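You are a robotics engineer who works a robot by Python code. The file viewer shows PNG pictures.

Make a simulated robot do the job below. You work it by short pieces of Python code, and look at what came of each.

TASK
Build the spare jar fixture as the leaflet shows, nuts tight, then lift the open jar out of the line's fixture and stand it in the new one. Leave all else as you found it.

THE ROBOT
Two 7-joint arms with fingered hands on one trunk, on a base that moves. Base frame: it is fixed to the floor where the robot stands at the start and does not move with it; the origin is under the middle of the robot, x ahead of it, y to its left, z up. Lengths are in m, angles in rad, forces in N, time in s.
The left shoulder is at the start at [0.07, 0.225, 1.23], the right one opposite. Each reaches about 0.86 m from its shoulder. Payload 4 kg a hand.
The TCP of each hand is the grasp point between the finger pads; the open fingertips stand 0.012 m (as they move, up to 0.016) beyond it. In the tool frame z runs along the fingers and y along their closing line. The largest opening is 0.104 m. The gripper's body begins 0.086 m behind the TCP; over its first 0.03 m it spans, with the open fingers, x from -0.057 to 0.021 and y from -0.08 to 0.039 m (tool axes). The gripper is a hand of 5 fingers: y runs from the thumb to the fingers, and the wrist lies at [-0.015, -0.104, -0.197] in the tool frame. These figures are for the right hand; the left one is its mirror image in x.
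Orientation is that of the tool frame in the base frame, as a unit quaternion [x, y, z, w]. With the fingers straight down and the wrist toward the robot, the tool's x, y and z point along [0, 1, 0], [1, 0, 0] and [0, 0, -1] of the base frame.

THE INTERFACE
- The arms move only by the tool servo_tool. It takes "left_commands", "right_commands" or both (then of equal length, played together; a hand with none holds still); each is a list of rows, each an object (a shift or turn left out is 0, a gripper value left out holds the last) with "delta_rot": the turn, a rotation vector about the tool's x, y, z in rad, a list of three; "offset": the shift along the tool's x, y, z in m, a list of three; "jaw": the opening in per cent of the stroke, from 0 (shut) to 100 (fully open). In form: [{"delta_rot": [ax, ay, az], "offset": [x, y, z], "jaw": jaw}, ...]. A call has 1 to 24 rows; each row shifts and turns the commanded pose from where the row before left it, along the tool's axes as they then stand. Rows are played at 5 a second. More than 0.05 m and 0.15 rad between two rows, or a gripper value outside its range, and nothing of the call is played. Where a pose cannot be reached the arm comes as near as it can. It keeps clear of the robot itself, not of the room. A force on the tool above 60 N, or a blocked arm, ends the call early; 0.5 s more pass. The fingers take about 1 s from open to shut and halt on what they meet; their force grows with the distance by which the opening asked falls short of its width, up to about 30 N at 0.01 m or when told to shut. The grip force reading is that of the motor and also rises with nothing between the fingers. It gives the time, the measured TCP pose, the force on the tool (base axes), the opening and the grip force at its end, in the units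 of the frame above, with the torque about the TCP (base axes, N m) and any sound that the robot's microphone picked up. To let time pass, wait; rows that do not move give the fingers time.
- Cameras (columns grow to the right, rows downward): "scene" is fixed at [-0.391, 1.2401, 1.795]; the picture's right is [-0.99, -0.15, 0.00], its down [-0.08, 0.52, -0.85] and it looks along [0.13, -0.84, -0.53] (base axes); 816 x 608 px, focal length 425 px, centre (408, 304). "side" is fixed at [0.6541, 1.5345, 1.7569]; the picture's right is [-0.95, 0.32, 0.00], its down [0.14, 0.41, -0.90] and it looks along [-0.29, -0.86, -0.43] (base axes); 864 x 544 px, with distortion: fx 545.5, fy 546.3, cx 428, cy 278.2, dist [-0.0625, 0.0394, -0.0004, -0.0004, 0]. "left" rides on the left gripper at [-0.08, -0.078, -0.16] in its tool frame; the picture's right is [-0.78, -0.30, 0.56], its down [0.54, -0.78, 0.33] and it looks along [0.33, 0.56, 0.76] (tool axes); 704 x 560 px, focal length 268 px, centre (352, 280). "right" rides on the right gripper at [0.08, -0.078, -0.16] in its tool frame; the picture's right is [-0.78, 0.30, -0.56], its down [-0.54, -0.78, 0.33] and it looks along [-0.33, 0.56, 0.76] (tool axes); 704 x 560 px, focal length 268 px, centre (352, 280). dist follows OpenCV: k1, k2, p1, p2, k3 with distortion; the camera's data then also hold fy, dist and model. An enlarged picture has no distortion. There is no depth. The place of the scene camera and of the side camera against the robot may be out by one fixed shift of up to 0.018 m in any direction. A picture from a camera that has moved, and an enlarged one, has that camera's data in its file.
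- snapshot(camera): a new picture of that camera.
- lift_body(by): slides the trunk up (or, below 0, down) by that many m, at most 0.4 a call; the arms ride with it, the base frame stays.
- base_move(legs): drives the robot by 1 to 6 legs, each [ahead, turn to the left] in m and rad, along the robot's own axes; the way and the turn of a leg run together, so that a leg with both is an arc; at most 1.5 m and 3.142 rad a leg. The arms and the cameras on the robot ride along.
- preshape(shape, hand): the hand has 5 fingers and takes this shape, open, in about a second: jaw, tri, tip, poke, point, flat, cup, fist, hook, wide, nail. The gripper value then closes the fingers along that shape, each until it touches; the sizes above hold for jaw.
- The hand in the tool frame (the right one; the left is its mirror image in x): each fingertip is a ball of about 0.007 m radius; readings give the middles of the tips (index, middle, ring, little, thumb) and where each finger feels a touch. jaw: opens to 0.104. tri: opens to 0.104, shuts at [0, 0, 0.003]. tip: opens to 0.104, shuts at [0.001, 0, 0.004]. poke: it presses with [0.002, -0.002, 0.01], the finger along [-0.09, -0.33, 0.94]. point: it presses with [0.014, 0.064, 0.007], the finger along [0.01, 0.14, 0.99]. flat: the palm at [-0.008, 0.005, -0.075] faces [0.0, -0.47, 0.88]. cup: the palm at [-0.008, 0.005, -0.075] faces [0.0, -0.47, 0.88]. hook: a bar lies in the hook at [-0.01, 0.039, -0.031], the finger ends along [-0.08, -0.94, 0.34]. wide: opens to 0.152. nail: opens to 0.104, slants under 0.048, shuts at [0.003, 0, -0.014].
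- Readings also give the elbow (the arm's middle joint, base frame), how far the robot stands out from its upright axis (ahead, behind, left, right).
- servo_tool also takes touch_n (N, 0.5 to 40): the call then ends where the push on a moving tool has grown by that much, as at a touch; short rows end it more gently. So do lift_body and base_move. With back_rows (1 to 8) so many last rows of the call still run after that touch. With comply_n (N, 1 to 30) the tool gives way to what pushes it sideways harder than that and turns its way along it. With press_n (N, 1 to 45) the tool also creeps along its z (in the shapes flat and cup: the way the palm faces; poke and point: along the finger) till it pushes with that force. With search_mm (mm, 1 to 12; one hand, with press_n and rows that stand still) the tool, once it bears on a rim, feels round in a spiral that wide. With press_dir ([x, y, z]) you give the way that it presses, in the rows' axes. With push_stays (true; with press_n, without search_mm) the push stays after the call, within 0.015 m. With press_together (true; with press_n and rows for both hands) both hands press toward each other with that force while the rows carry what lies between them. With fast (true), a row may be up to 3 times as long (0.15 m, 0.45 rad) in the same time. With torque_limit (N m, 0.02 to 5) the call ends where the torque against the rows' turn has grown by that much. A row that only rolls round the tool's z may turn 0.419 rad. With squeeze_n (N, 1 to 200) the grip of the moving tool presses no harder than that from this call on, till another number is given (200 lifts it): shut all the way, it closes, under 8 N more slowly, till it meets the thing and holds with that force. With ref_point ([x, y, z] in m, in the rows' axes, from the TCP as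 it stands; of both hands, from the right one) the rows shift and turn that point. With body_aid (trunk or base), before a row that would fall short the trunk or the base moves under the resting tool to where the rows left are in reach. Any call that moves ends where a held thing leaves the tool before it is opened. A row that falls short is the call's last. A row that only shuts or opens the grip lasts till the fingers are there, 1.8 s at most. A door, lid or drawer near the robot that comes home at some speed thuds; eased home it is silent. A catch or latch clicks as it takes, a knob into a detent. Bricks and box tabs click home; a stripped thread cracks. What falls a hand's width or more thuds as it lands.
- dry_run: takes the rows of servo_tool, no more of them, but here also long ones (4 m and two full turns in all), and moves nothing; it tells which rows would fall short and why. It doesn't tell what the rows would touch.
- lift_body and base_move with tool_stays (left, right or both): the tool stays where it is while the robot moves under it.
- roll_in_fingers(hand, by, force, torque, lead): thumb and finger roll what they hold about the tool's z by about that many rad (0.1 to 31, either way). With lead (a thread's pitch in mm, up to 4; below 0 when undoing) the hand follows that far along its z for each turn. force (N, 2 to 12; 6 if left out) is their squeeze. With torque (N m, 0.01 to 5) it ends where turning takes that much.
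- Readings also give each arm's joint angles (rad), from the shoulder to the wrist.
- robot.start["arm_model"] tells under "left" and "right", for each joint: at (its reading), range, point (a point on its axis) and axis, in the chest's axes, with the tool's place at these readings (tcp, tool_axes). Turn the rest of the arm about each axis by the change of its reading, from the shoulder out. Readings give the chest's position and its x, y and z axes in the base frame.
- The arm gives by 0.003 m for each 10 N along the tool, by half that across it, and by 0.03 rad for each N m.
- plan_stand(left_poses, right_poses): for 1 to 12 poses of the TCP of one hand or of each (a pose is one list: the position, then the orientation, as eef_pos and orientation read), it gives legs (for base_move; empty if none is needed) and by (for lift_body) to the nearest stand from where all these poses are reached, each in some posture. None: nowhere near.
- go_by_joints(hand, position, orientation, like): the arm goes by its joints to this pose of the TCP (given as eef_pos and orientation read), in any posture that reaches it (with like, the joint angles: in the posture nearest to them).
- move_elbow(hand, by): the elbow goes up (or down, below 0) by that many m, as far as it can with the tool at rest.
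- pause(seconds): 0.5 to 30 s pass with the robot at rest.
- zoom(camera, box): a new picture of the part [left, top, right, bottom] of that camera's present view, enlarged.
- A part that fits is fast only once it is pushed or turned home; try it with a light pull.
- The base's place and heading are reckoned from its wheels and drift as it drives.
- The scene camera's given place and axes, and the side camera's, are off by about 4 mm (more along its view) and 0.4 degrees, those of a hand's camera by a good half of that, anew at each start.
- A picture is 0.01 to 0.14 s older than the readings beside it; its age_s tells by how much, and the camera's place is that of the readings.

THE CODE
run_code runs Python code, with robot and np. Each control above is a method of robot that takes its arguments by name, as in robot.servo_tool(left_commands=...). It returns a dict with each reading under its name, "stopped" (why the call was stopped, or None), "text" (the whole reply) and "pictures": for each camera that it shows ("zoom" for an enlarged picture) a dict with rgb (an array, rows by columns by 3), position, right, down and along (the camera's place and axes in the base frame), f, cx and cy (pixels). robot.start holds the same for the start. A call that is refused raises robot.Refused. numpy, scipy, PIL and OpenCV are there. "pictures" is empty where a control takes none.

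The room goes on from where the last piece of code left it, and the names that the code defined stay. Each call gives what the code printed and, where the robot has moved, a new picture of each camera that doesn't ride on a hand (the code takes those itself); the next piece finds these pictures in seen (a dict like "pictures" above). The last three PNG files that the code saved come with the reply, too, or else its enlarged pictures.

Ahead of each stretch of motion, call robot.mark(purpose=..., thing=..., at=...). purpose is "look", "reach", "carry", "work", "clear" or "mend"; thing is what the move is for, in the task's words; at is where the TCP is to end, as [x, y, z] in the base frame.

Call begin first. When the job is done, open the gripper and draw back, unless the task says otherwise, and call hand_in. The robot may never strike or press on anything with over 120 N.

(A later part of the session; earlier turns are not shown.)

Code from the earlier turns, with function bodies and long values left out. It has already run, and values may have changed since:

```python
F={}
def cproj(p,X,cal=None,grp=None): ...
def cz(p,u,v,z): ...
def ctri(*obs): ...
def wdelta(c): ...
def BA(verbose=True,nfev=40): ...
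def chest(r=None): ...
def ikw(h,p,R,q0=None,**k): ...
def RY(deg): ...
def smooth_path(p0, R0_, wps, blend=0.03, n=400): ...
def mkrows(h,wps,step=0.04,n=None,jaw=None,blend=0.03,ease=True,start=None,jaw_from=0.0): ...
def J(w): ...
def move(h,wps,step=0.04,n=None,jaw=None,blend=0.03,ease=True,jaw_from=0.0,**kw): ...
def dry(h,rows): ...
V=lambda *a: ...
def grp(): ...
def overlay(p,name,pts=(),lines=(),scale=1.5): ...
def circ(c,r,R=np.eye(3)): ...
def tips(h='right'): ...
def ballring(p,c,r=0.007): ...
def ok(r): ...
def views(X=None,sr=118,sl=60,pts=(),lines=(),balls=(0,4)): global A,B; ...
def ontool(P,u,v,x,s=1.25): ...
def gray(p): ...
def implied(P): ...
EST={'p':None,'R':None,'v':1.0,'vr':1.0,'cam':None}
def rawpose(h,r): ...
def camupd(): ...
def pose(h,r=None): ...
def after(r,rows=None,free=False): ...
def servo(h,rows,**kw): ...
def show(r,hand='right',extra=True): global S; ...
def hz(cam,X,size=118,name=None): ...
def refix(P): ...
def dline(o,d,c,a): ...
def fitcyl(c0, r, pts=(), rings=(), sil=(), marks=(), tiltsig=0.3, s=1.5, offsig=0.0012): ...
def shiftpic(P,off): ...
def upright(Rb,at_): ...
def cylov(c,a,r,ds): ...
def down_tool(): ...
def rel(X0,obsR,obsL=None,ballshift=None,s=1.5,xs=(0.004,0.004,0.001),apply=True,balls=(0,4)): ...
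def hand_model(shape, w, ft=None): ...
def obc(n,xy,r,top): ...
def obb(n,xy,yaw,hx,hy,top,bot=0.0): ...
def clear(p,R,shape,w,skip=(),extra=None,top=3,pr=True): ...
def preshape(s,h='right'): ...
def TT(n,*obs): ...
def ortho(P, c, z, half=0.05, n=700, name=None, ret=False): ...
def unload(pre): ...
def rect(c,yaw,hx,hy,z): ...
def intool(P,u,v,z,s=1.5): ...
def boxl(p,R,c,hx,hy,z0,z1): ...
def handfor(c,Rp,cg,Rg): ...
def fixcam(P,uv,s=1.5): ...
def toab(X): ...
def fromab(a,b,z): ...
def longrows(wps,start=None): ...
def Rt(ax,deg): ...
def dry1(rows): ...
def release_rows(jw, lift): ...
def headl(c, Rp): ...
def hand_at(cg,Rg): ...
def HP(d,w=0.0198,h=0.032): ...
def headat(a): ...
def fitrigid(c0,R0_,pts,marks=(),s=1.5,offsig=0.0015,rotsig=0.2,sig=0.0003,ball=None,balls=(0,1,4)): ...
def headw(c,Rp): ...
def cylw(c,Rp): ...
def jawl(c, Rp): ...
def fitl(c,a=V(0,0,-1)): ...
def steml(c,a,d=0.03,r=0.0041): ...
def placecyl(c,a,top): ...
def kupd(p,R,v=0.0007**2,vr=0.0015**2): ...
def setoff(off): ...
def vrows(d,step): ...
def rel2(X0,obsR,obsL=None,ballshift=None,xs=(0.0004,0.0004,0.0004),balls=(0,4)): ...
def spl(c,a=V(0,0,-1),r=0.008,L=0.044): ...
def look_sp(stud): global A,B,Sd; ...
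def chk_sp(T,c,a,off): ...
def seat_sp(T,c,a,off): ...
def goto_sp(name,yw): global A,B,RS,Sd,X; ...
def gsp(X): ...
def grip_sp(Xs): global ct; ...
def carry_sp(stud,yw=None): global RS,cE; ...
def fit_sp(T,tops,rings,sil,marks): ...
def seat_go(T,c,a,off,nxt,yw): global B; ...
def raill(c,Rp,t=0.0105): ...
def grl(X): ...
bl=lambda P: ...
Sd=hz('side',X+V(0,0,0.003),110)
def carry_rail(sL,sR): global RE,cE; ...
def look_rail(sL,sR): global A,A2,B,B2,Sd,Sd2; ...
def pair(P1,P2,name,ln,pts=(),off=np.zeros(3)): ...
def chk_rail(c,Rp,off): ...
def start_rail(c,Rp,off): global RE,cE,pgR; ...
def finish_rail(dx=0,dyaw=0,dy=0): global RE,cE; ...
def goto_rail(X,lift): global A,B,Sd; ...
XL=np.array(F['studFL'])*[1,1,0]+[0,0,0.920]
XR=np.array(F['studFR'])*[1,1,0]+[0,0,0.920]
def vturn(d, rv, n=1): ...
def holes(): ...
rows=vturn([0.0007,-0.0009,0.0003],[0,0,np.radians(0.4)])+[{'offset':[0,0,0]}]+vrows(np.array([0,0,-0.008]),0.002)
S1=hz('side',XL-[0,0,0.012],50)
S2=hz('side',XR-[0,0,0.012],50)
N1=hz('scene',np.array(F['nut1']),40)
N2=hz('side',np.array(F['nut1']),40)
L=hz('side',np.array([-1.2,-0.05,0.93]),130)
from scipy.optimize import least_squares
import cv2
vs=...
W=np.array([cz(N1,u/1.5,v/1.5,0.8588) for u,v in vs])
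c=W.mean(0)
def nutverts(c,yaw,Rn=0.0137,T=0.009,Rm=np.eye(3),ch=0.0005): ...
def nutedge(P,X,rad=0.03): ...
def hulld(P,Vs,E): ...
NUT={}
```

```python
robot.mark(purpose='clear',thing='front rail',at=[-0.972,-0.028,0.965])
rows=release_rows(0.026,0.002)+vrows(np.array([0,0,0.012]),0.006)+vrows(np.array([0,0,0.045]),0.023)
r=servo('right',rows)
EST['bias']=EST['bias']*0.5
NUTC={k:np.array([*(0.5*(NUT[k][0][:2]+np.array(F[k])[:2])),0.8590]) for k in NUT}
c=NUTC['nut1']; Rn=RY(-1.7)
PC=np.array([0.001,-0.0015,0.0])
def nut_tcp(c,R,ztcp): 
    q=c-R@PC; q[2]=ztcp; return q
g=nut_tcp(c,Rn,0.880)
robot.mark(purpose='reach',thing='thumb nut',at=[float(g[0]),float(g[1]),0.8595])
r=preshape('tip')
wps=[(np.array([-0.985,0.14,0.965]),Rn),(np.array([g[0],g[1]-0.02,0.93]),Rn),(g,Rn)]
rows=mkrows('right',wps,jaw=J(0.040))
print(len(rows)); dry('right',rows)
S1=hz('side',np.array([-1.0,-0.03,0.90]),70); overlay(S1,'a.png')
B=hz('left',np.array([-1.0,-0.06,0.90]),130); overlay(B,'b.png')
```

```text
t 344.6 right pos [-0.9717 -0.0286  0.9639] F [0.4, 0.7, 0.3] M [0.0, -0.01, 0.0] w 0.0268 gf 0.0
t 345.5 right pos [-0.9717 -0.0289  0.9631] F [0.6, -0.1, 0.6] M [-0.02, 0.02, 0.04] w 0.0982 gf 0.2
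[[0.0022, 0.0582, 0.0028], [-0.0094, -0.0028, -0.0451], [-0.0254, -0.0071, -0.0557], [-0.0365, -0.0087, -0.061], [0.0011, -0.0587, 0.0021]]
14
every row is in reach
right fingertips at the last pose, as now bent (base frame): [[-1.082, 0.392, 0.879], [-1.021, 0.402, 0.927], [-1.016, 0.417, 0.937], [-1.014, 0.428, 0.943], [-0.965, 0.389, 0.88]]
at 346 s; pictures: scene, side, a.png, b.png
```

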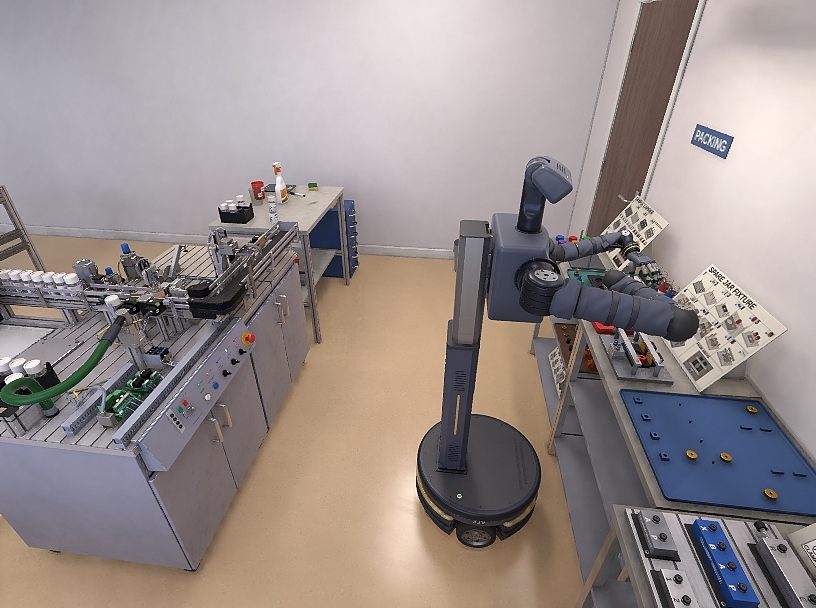

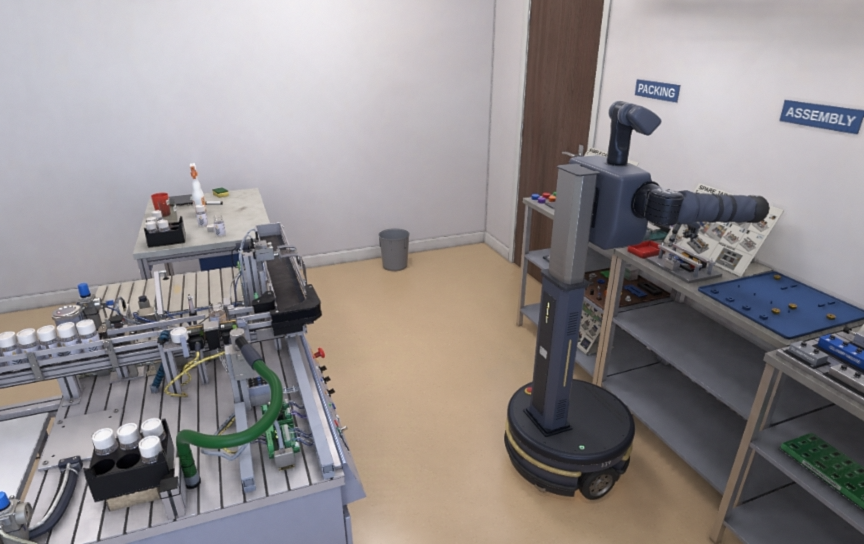

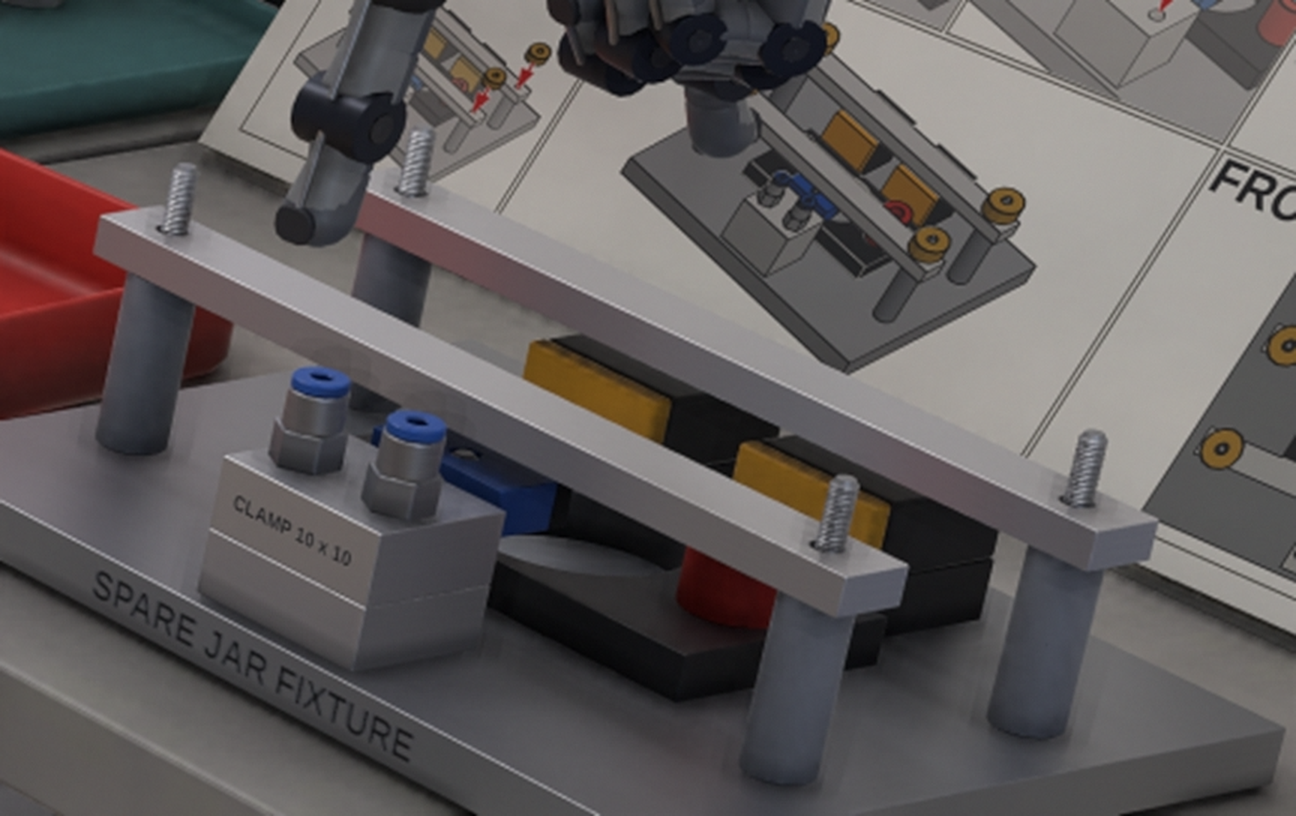

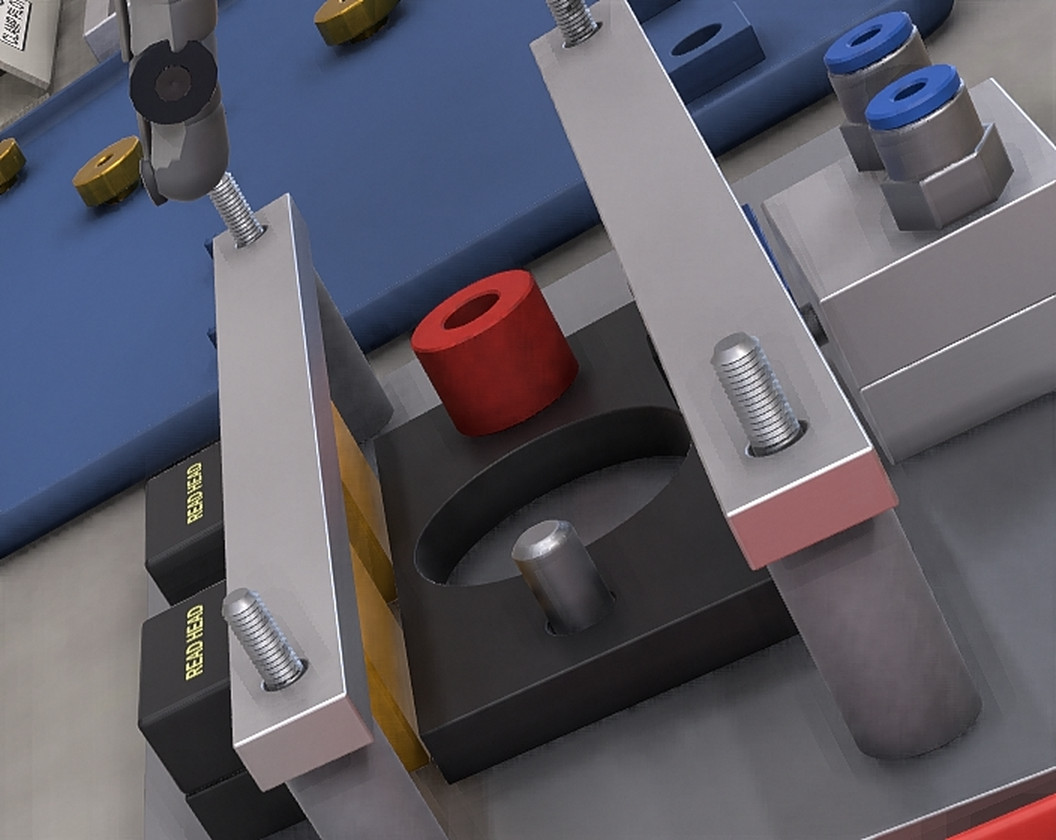

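```python
r=servo('right',rows)
def nutl(c,yaw,Rm=np.eye(3),Rn=0.0128,T=0.010):
    a=np.radians(yaw+30*np.arange(13)); ring=np.c_[np.cos(a),np.sin(a),0*a]
    a2=np.linspace(0,2*np.pi,25); r2=np.c_[np.cos(a2),np.sin(a2),0*a2]
    return [c+(ring*Rn)@Rm.T, c+(ring*Rn+[0,0,-T])@Rm.T, c+(r2*0.003)@Rm.T]
def nutview(k):
    c=NUTC[k]; T=tips('right')
    A=hz('right',c+[0,0,0.006],118); overlay(A,'a.png',[c],nutl(c,NUT[k][1])+[ballring(A,T[0]),ballring(A,T[4])])
    S=hz('side',c+[0,0,0.01],36); overlay(S,'b.png',[c],nutl(c,NUT[k][1])+[ballring(S,T[0]),ballring(S,T[4])])
    C=hz('scene',c+[0,0,0.01],40); overlay(C,'c.png',[c],nutl(c,NUT[k][1])+[ballring(C,T[0]),ballring(C,T[4])])
    return A,S,C
A,S,C=nutview('nut1')
print(pose('right')[0],tips('right'))
```

```text
t 348.8 right pos [-1.0239  0.3921  0.8817] F [-0.8, 0.5, -0.1] M [0.0, 0.0, 0.01] w 0.0383 gf 0.0
Traceback (most recent call last):
  File "code180", line 13, in <module>
    print(pose('right')[0],tips('right'))
                           ~~~~^^^^^^^^^
  File "code20", line 30, in tips
    p,R=pose(h);return np.array(S[h+'_fingertips'])@R.T+p
                                ~^^^^^^^^^^^^^^^^^
KeyError: 'right_fingertips'
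at 349 s; pictures: scene, side, a.png, b.png, c.png
```

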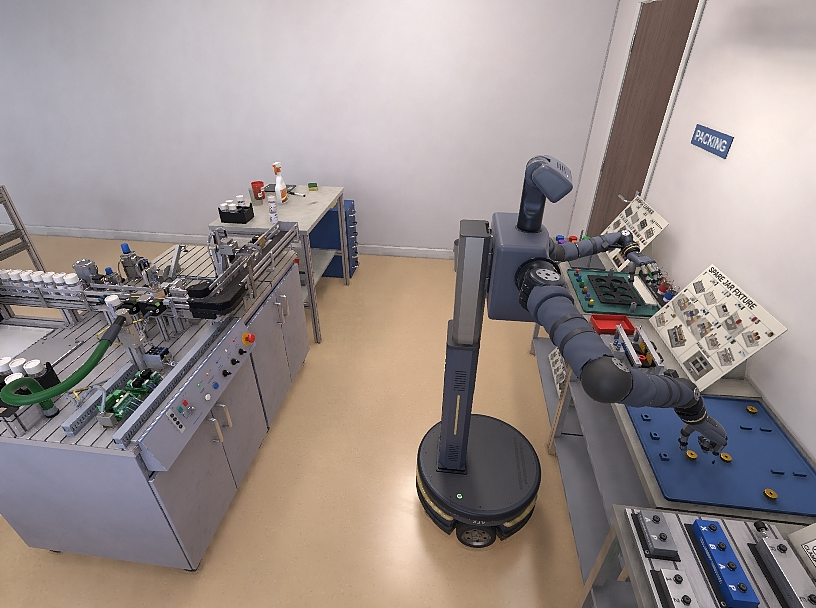

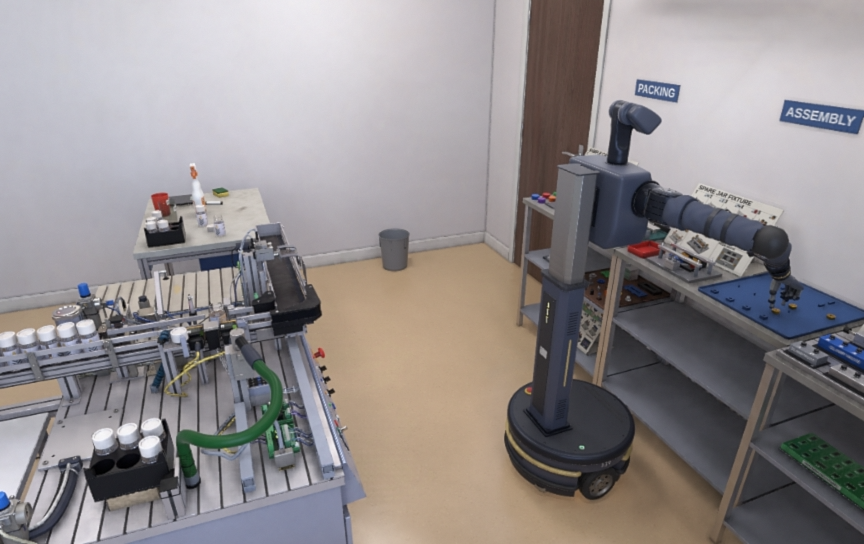

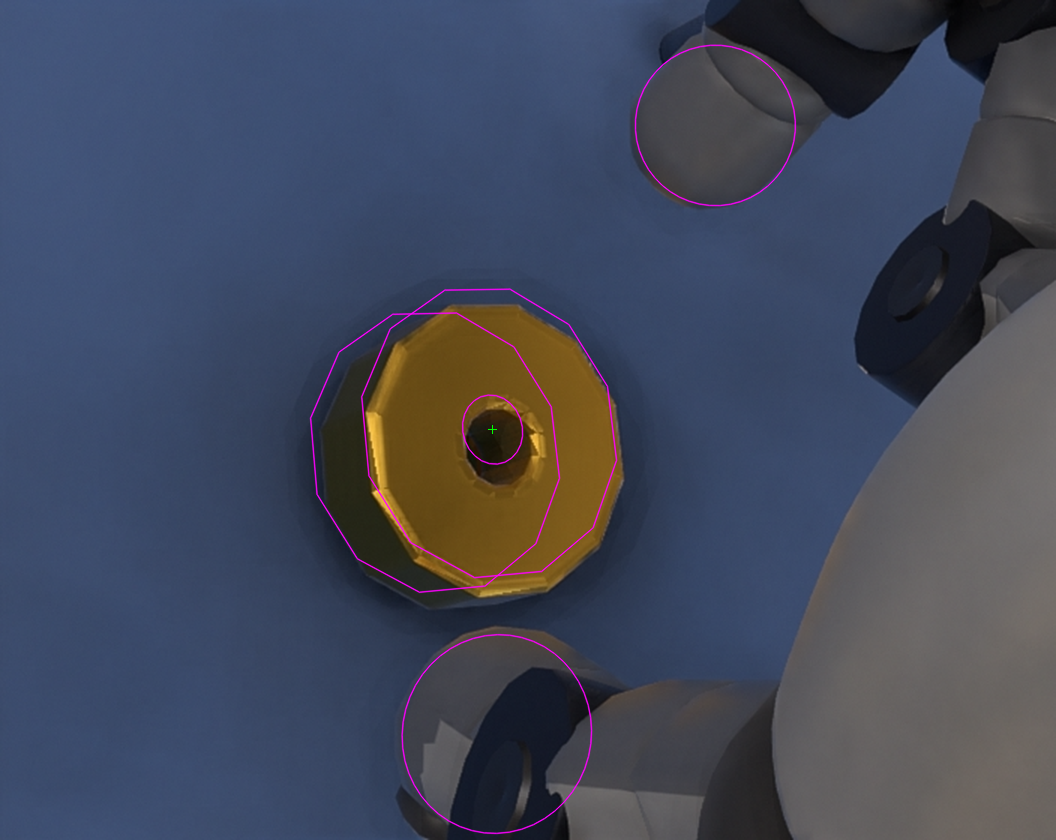

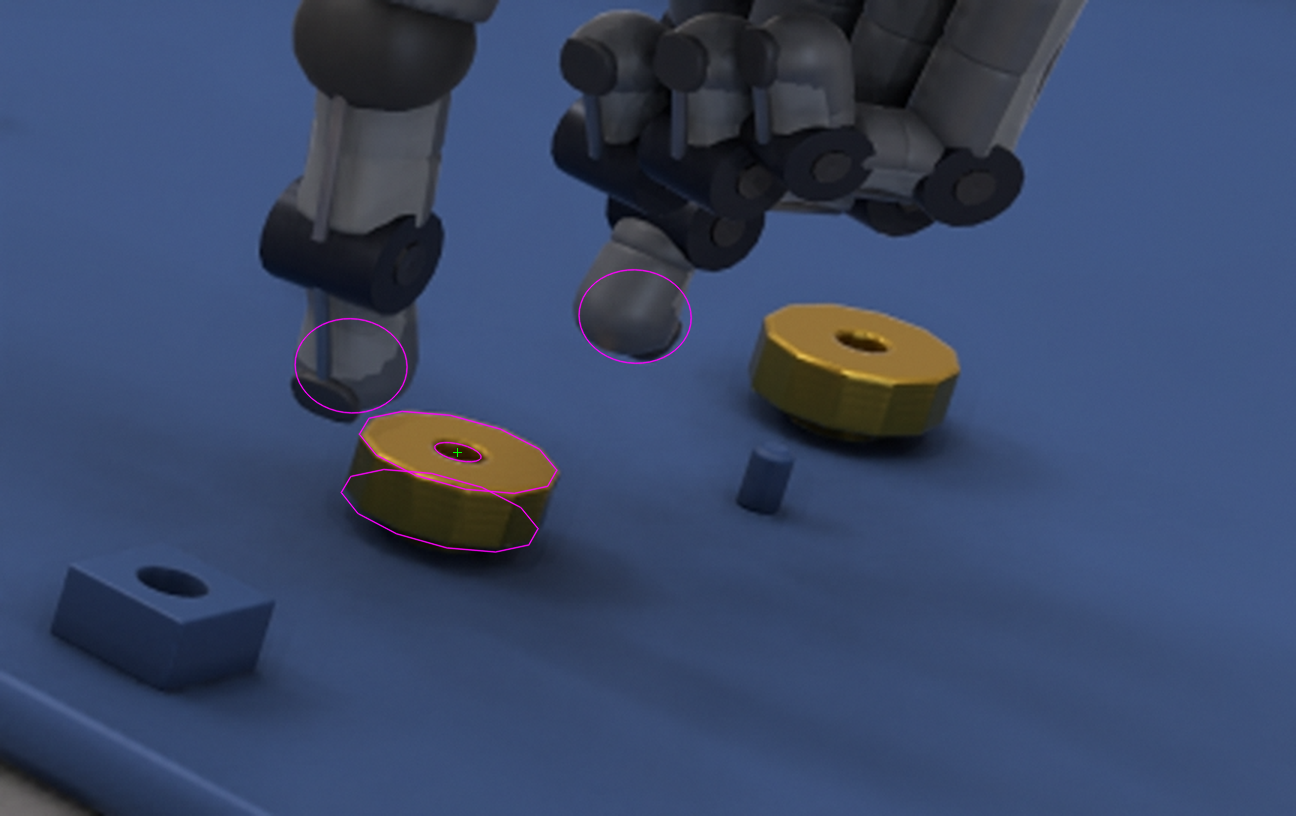

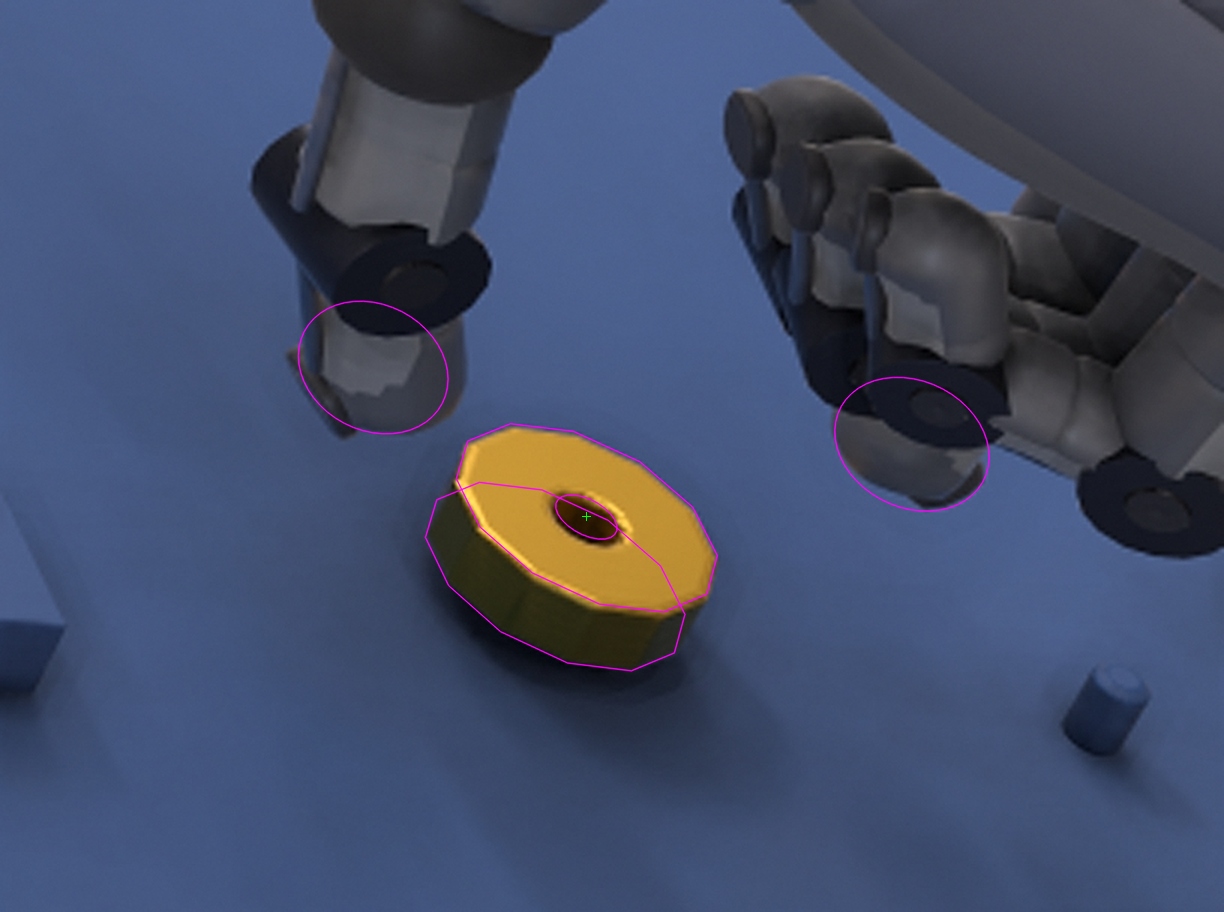

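```python
Sside=S; S=dict(r)
def allnames(co):
    s=set(co.co_names)
    for k in co.co_consts:
        if hasattr(k,'co_names'): s|=allnames(k)
    return s
mine={'A','B','C','L','W','N1','N2','S1','S2','XL','XR','PC','Rn','c','g','vs','A1','A2','A3','A4','B1','B2','X','k','q','o','res','best','Ps','Es','wps','rows','holes','NUT','NUTC','y0','nutl','nm','f'}
for nm_,f_ in list(globals().items()):
    if isinstance(f_,types.FunctionType) and str(f_.__code__.co_filename).startswith('code'):
        u=allnames(f_.__code__)&mine
        if u: print(nm_,f_.__code__.co_filename,u)
print(pose('right')[0],tips('right'), S['right_fingertips'])
```

```text
Traceback (most recent call last):
  File "code181", line 9, in <module>
    if isinstance(f_,types.FunctionType) and str(f_.__code__.co_filename).startswith('code'):
                     ^^^^^
NameError: name 'types' is not defined. Did you forget to import 'types'?
at 349 s; pictures: none, as the robot has not moved
```

```python
import types
for nm_,f_ in list(globals().items()):
    if isinstance(f_,types.FunctionType) and str(f_.__code__.co_filename).startswith('code'):
        u=allnames(f_.__code__)&mine
        if u: print(nm_,f_.__code__.co_filename,u)
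print(pose('right')[0],tips('right'), S['right_fingertips'])
print(allnames(ok.__code__), allnames(servo.__code__), allnames(pose.__code__), allnames(setoff.__code__))
```

```text
views code27 {'A', 'B'}
rel code43 {'A', 'B'}
fitrigid code88 {'B'}
toab code76 {'PC'}
fromab code77 {'PC'}
f code88 {'B'}
look_sp code138 {'A', 'B'}
chk_sp code141 {'A', 'B'}
goto_sp code143 {'X'}
seat_go code146 {'B'}
goto_rail code162 {'A', 'B'}
look_rail code158 {'B2', 'A', 'B', 'A2'}
chk_rail code159 {'B2', 'A', 'B', 'A2'}
holes code173 {'XR', 'XL'}
res code178 {'Ps', 'Es', 'X'}
nut_tcp code179 {'PC'}
nutview code180 {'nutl', 'NUTC', 'NUT'}
[-1.0239  0.3921  0.8817] [[-1.0505  0.3929  0.878 ]
 [-1.0208  0.4007  0.9287]
 [-1.0162  0.4173  0.9374]
 [-1.0149  0.4279  0.9438]
 [-0.9949  0.3906  0.879 ]] [[0.0001, 0.0266, 0.0036], [-0.0086, -0.003, -0.047], [-0.0254, -0.0071, -0.0557], [-0.036, -0.008, -0.0621], [0.0006, -0.0291, 0.0027]]
{'get', 'RuntimeError', 'str'} {'set', 'robot', 'len', 'get', 'show', 'servo_tool', 'range', 'after'} {'rawpose', 'S', 'copy', 'EST'} {'np', 'array', 'EST'}
at 349 s; pictures: none, as the robot has not moved
```

```python
PINCH=np.array([0.0008,-0.0013,0.0])
def nut_tcp(c,R,ztcp):
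    q=c-R@PINCH; q[2]=ztcp; return q
for cand in (np.array([-1.0047,-0.0275]),np.array([-1.0047,-0.0275,0.8567])):
    PC=cand
    try: print(len(cand),fromab(-0.098,-0.035,0.9263),toab(np.array(F['studBR'])))
    except Exception as e: print(len(cand),e)
# nut in hand camera: silhouette fit with known size
def fitnut_sil(P,c0,yaw0,Rm=np.eye(3),Rn=0.0130,T=0.010,zsig=0.0015,free_size=False,pr=True):
    E=nutedge(P,c0)[::4]
    def res(q):
        Vs=nutverts(c0+q[:3]*1e-3,q[3],(q[4] if free_size else Rn*1e3)*1e-3,(q[5] if free_size else T*1e3)*1e-3,Rm,ch=0.0007)
        return np.concatenate([hulld(P,Vs,E)/8,[q[2]*1e-3/zsig],(q[4:]-[13,10])*0.01])
    o=least_squares(res,[0,0,0,yaw0,13,10],loss='cauchy',f_scale=0.3,jac=lambda q:np.array([(res(q+e*0.05)-res(q-e*0.05))/0.1 for e in np.eye(6)]).T)
    if pr: print('fit',np.round(o.x,2),'rms px',np.sqrt(np.median(o.fun**2))*8)
    return c0+o.x[:3]*1e-3,o.x[3]
print(fitnut_sil(A,NUTC['nut1'],13.3,free_size=True,zsig=0.0001))
print(fitnut_sil(A,NUTC['nut1'],13.3))
```

```text
2 operands could not be broadcast together with shapes (2,) (3,) 
3 [-0.9693 -0.1253  1.783 ] [0.0979 0.0349]
fit [ 0.6   1.6   0.   12.82 12.83 10.97] rms px 0.4782162950654678
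(array([-1.0232,  0.3925,  0.859 ]), np.float64(12.823402099971528))
fit [ 0.77  1.44 -0.01 13.18 13.   10.  ] rms px 0.5304745959959902
(array([-1.0231,  0.3924,  0.859 ]), np.float64(13.177479887137933))
at 349 s; pictures: none, as the robot has not moved
```

```python
def grab_nut(c,zt=0.8585,sq=6):
    p,R=pose('right')
    g=nut_tcp(c,R,zt); d=g-p; print('d mm',np.round(d*1000,1))
    rows=vrows(np.array([d[0],d[1],d[2]*0.4]),0.005)+vrows(np.array([0,0,d[2]*0.6]),0.005)
    r=servo('right',rows,touch_n=4)
    if r.get('stopped'): return r
    r=servo('right',[{'jaw':0}],squeeze_n=sq)
    return r
r=grab_nut(np.array([-1.0232,0.3925,0.859]))
p,R=pose('right'); c=p+R@PINCH; c[2]=0.859
T=tips('right')
A=hz('right',c,100); overlay(A,'a.png',[c],nutl(c,13)+[ballring(A,T[0]),ballring(A,T[4])])
Ss=hz('side',c,30); overlay(Ss,'b.png',[c],nutl(c,13)+[ballring(Ss,T[0]),ballring(Ss,T[4])])
print(S['right_fingertips'])
```

```text
d mm [ -0.5   1.2 -23.2]
t 350.3 right pos [-1.025   0.3936  0.8586] F [-0.8, -0.8, 0.2] M [0.0, 0.01, -0.03] w 0.0383 gf 0.1
t 351.8 right pos [-1.0251  0.3938  0.8586] F [-0.04, 0.05, 0.11] M [0.02, -0.01, -0.01] w 0.0202 gf 5.3
  | right_touch: [[-0.0008, 0.0114, 0.0035], -, -, -, [-0.0004, -0.0134, 0.0034]]
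[[-0.0001, 0.0176, 0.0044], [-0.0093, -0.0037, -0.0518], [-0.0245, -0.007, -0.0605], [-0.036, -0.0063, -0.0664], [-0.0002, -0.0185, 0.0031]]
at 352 s; pictures: scene, side, a.png, b.png
```

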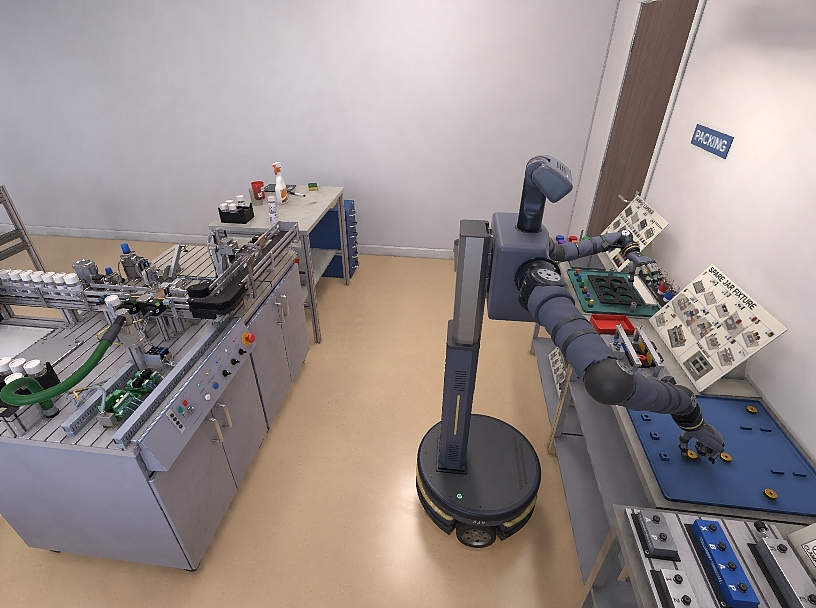

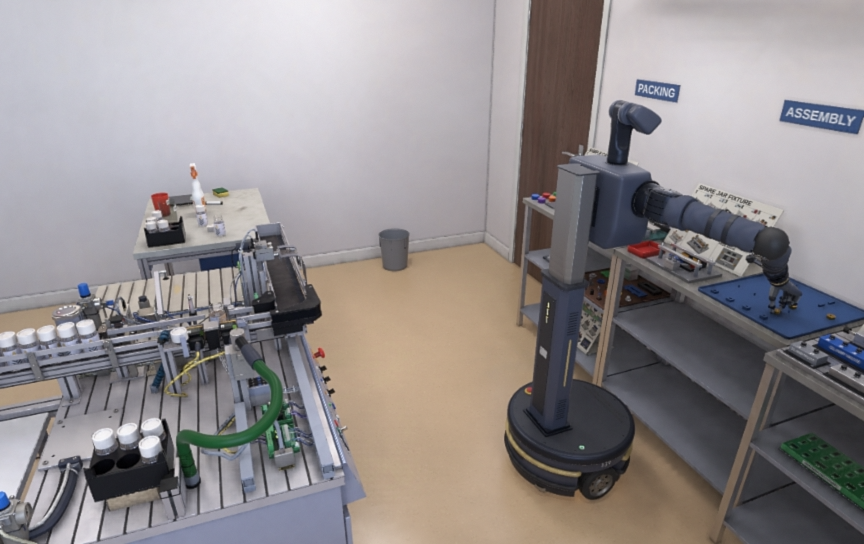

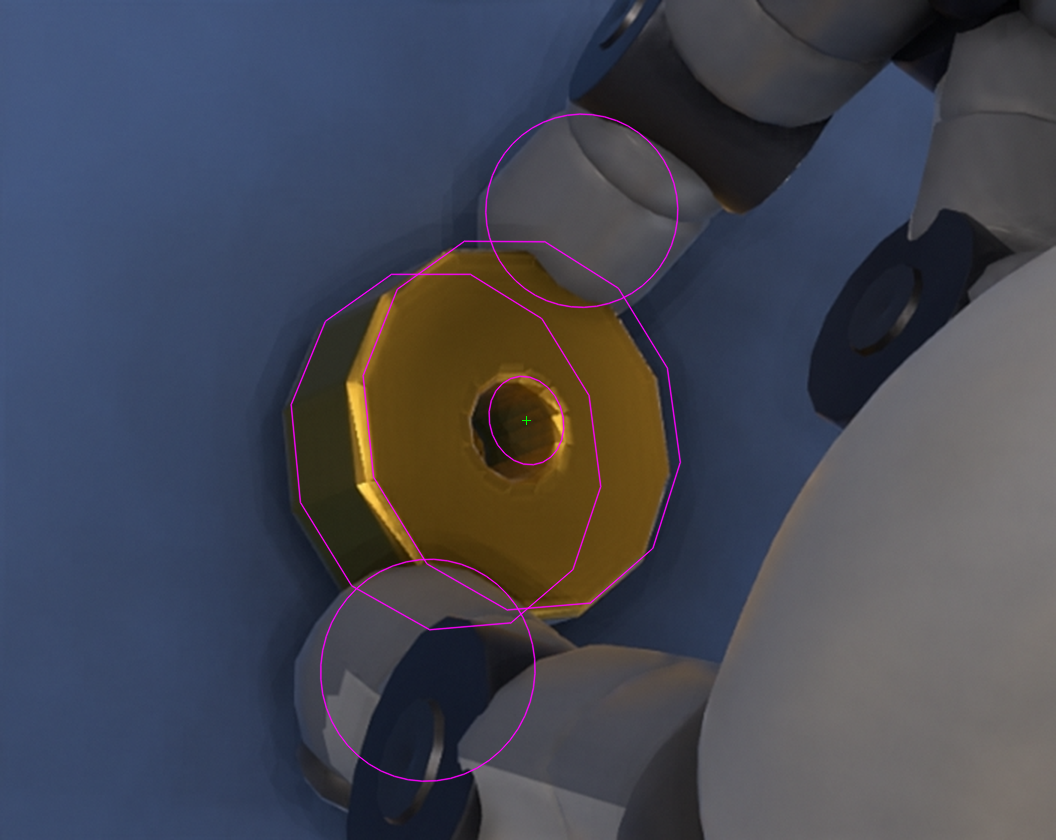

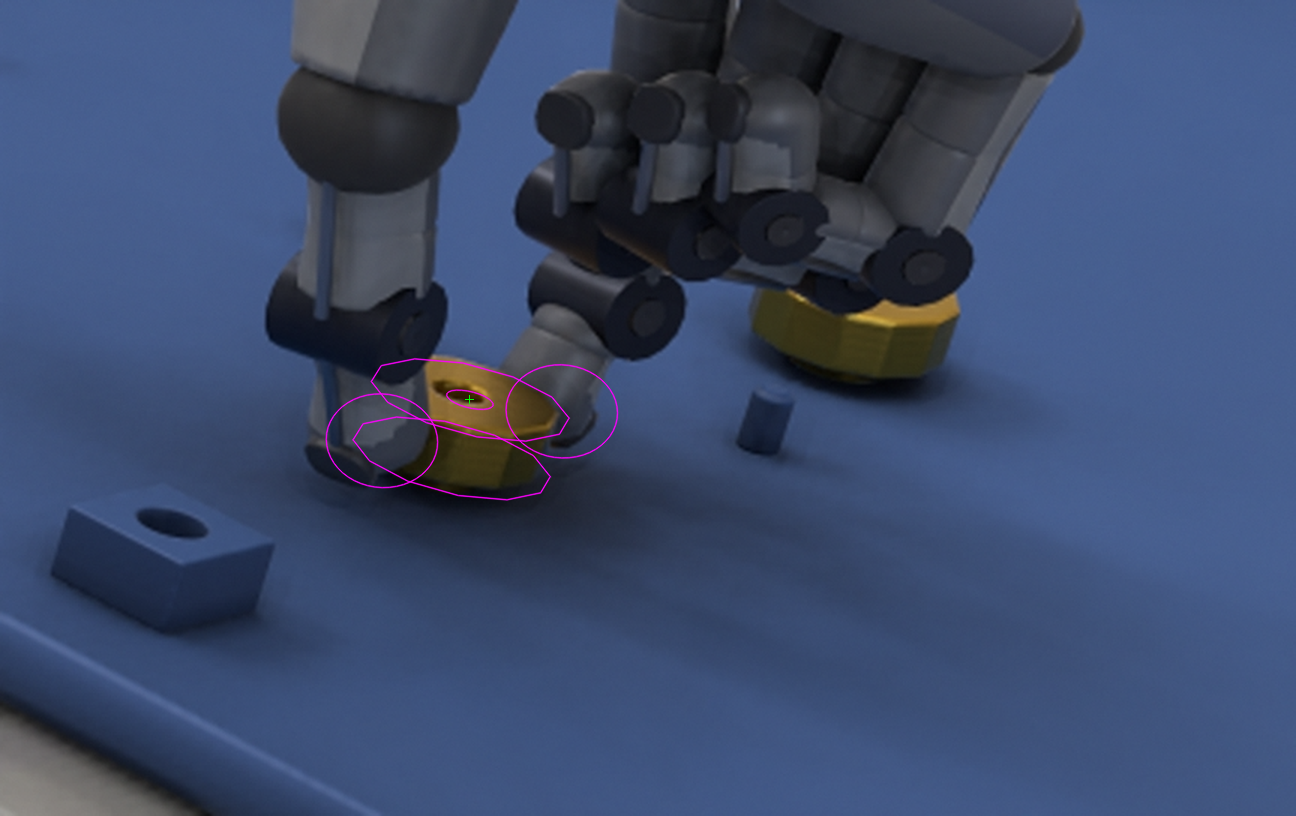

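```python
def nut_in_hand(A,c,yaw):
    pass
def carry_nut(stud,yaw,via=(),hover=0.9445,go=True):
    p,R=pose('right'); Rn=RY(yaw); st=np.array(F[stud])
    g=nut_tcp(st,Rn,hover)
    EST['bias']=EST['bias']*0.5
    wps=[(p+[0,0,0.02],R),(np.array([p[0],p[1],0.93]),R)]+[(np.array(v),Rn) for v in via]+[(np.array([g[0],g[1],0.968]),Rn),(g,Rn)]
    rows=mkrows('right',wps)
    print(len(rows)); 
    robot.mark(purpose='carry',thing='thumb nut',at=[float(g[0]),float(g[1]),0.9405])
    dry('right',rows)
    return rows
rows=carry_nut('studBL',-1.7,via=[(-1.035,0.20,0.968)])
```

```text
18
every row is in reach
right fingertips at the last pose, as now bent (base frame): [[-1.055, -0.125, 0.94], [-1.034, -0.116, 0.996], [-1.03, -0.101, 1.004], [-1.03, -0.09, 1.01], [-1.019, -0.126, 0.941]]
at 352 s; pictures: scene, side
```

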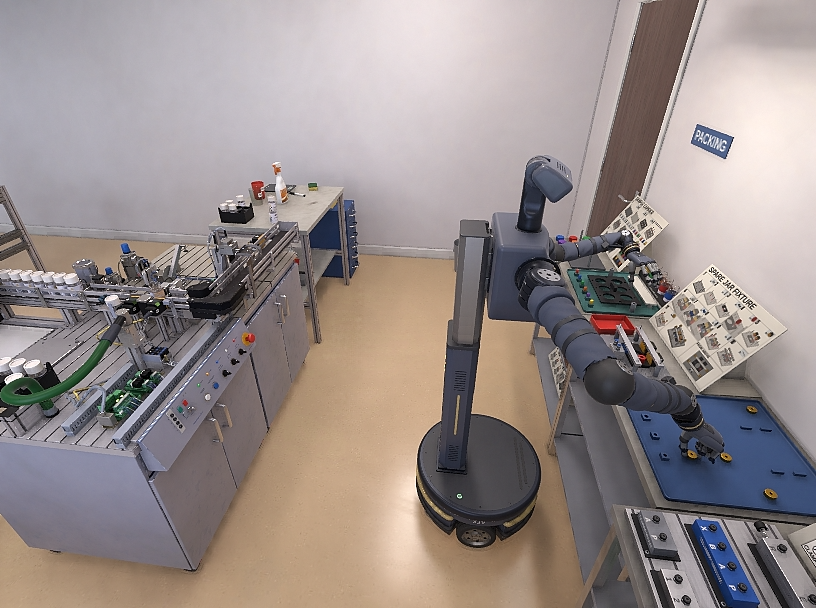

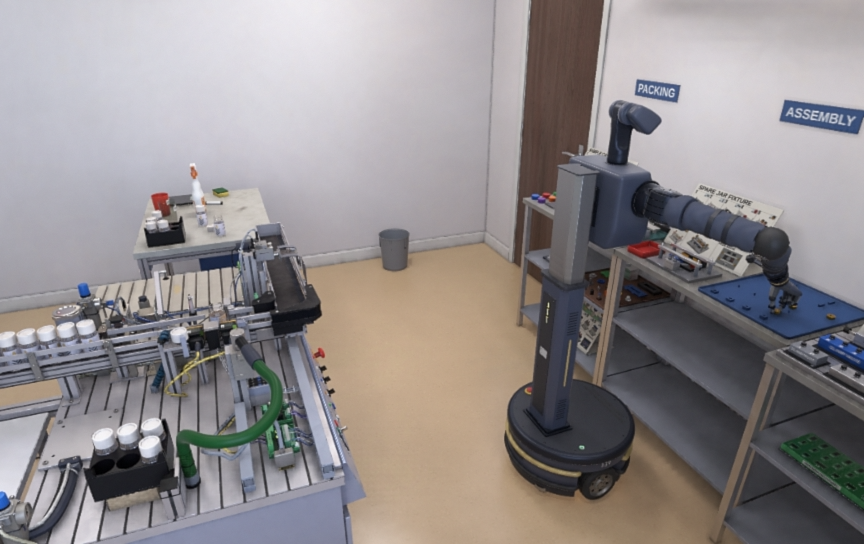

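```python
r=servo('right',rows)
def look_nut(stud,c=None,yaw=13,Rm=np.eye(3),sl=45):
    global A,B,Sd
    st=np.array(F[stud]); p,R=pose('right')
    if c is None: c=p+R@(PINCH+[0,0,-0.0005])
    ln=nutl(c,yaw,Rm)+[np.array([c,c+Rm@np.array([0,0,-0.0145])])]
    A=hz('right',c-[0,0,0.012],100); overlay(A,'a.png',[c,st],ln)
    B=hz('left',c-[0,0,0.012],sl); overlay(B,'b.png',[c,st],ln)
    Sd=hz('side',c-[0,0,0.012],26); overlay(Sd,'c.png',[c,st],ln)
look_nut('studBL')
```

```text
t 355.8 right pos [-1.039  -0.1274  0.9431] F [-0.6, -0.7, 0.0] M [0.01, 0.01, 0.0] w 0.0222 gf 5.6
  | right_touch: [[0.002, 0.012, 0.0039], -, -, -, [0.0002, -0.0133, 0.0028]]
at 356 s; pictures: scene, side, a.png, b.png, c.png
```

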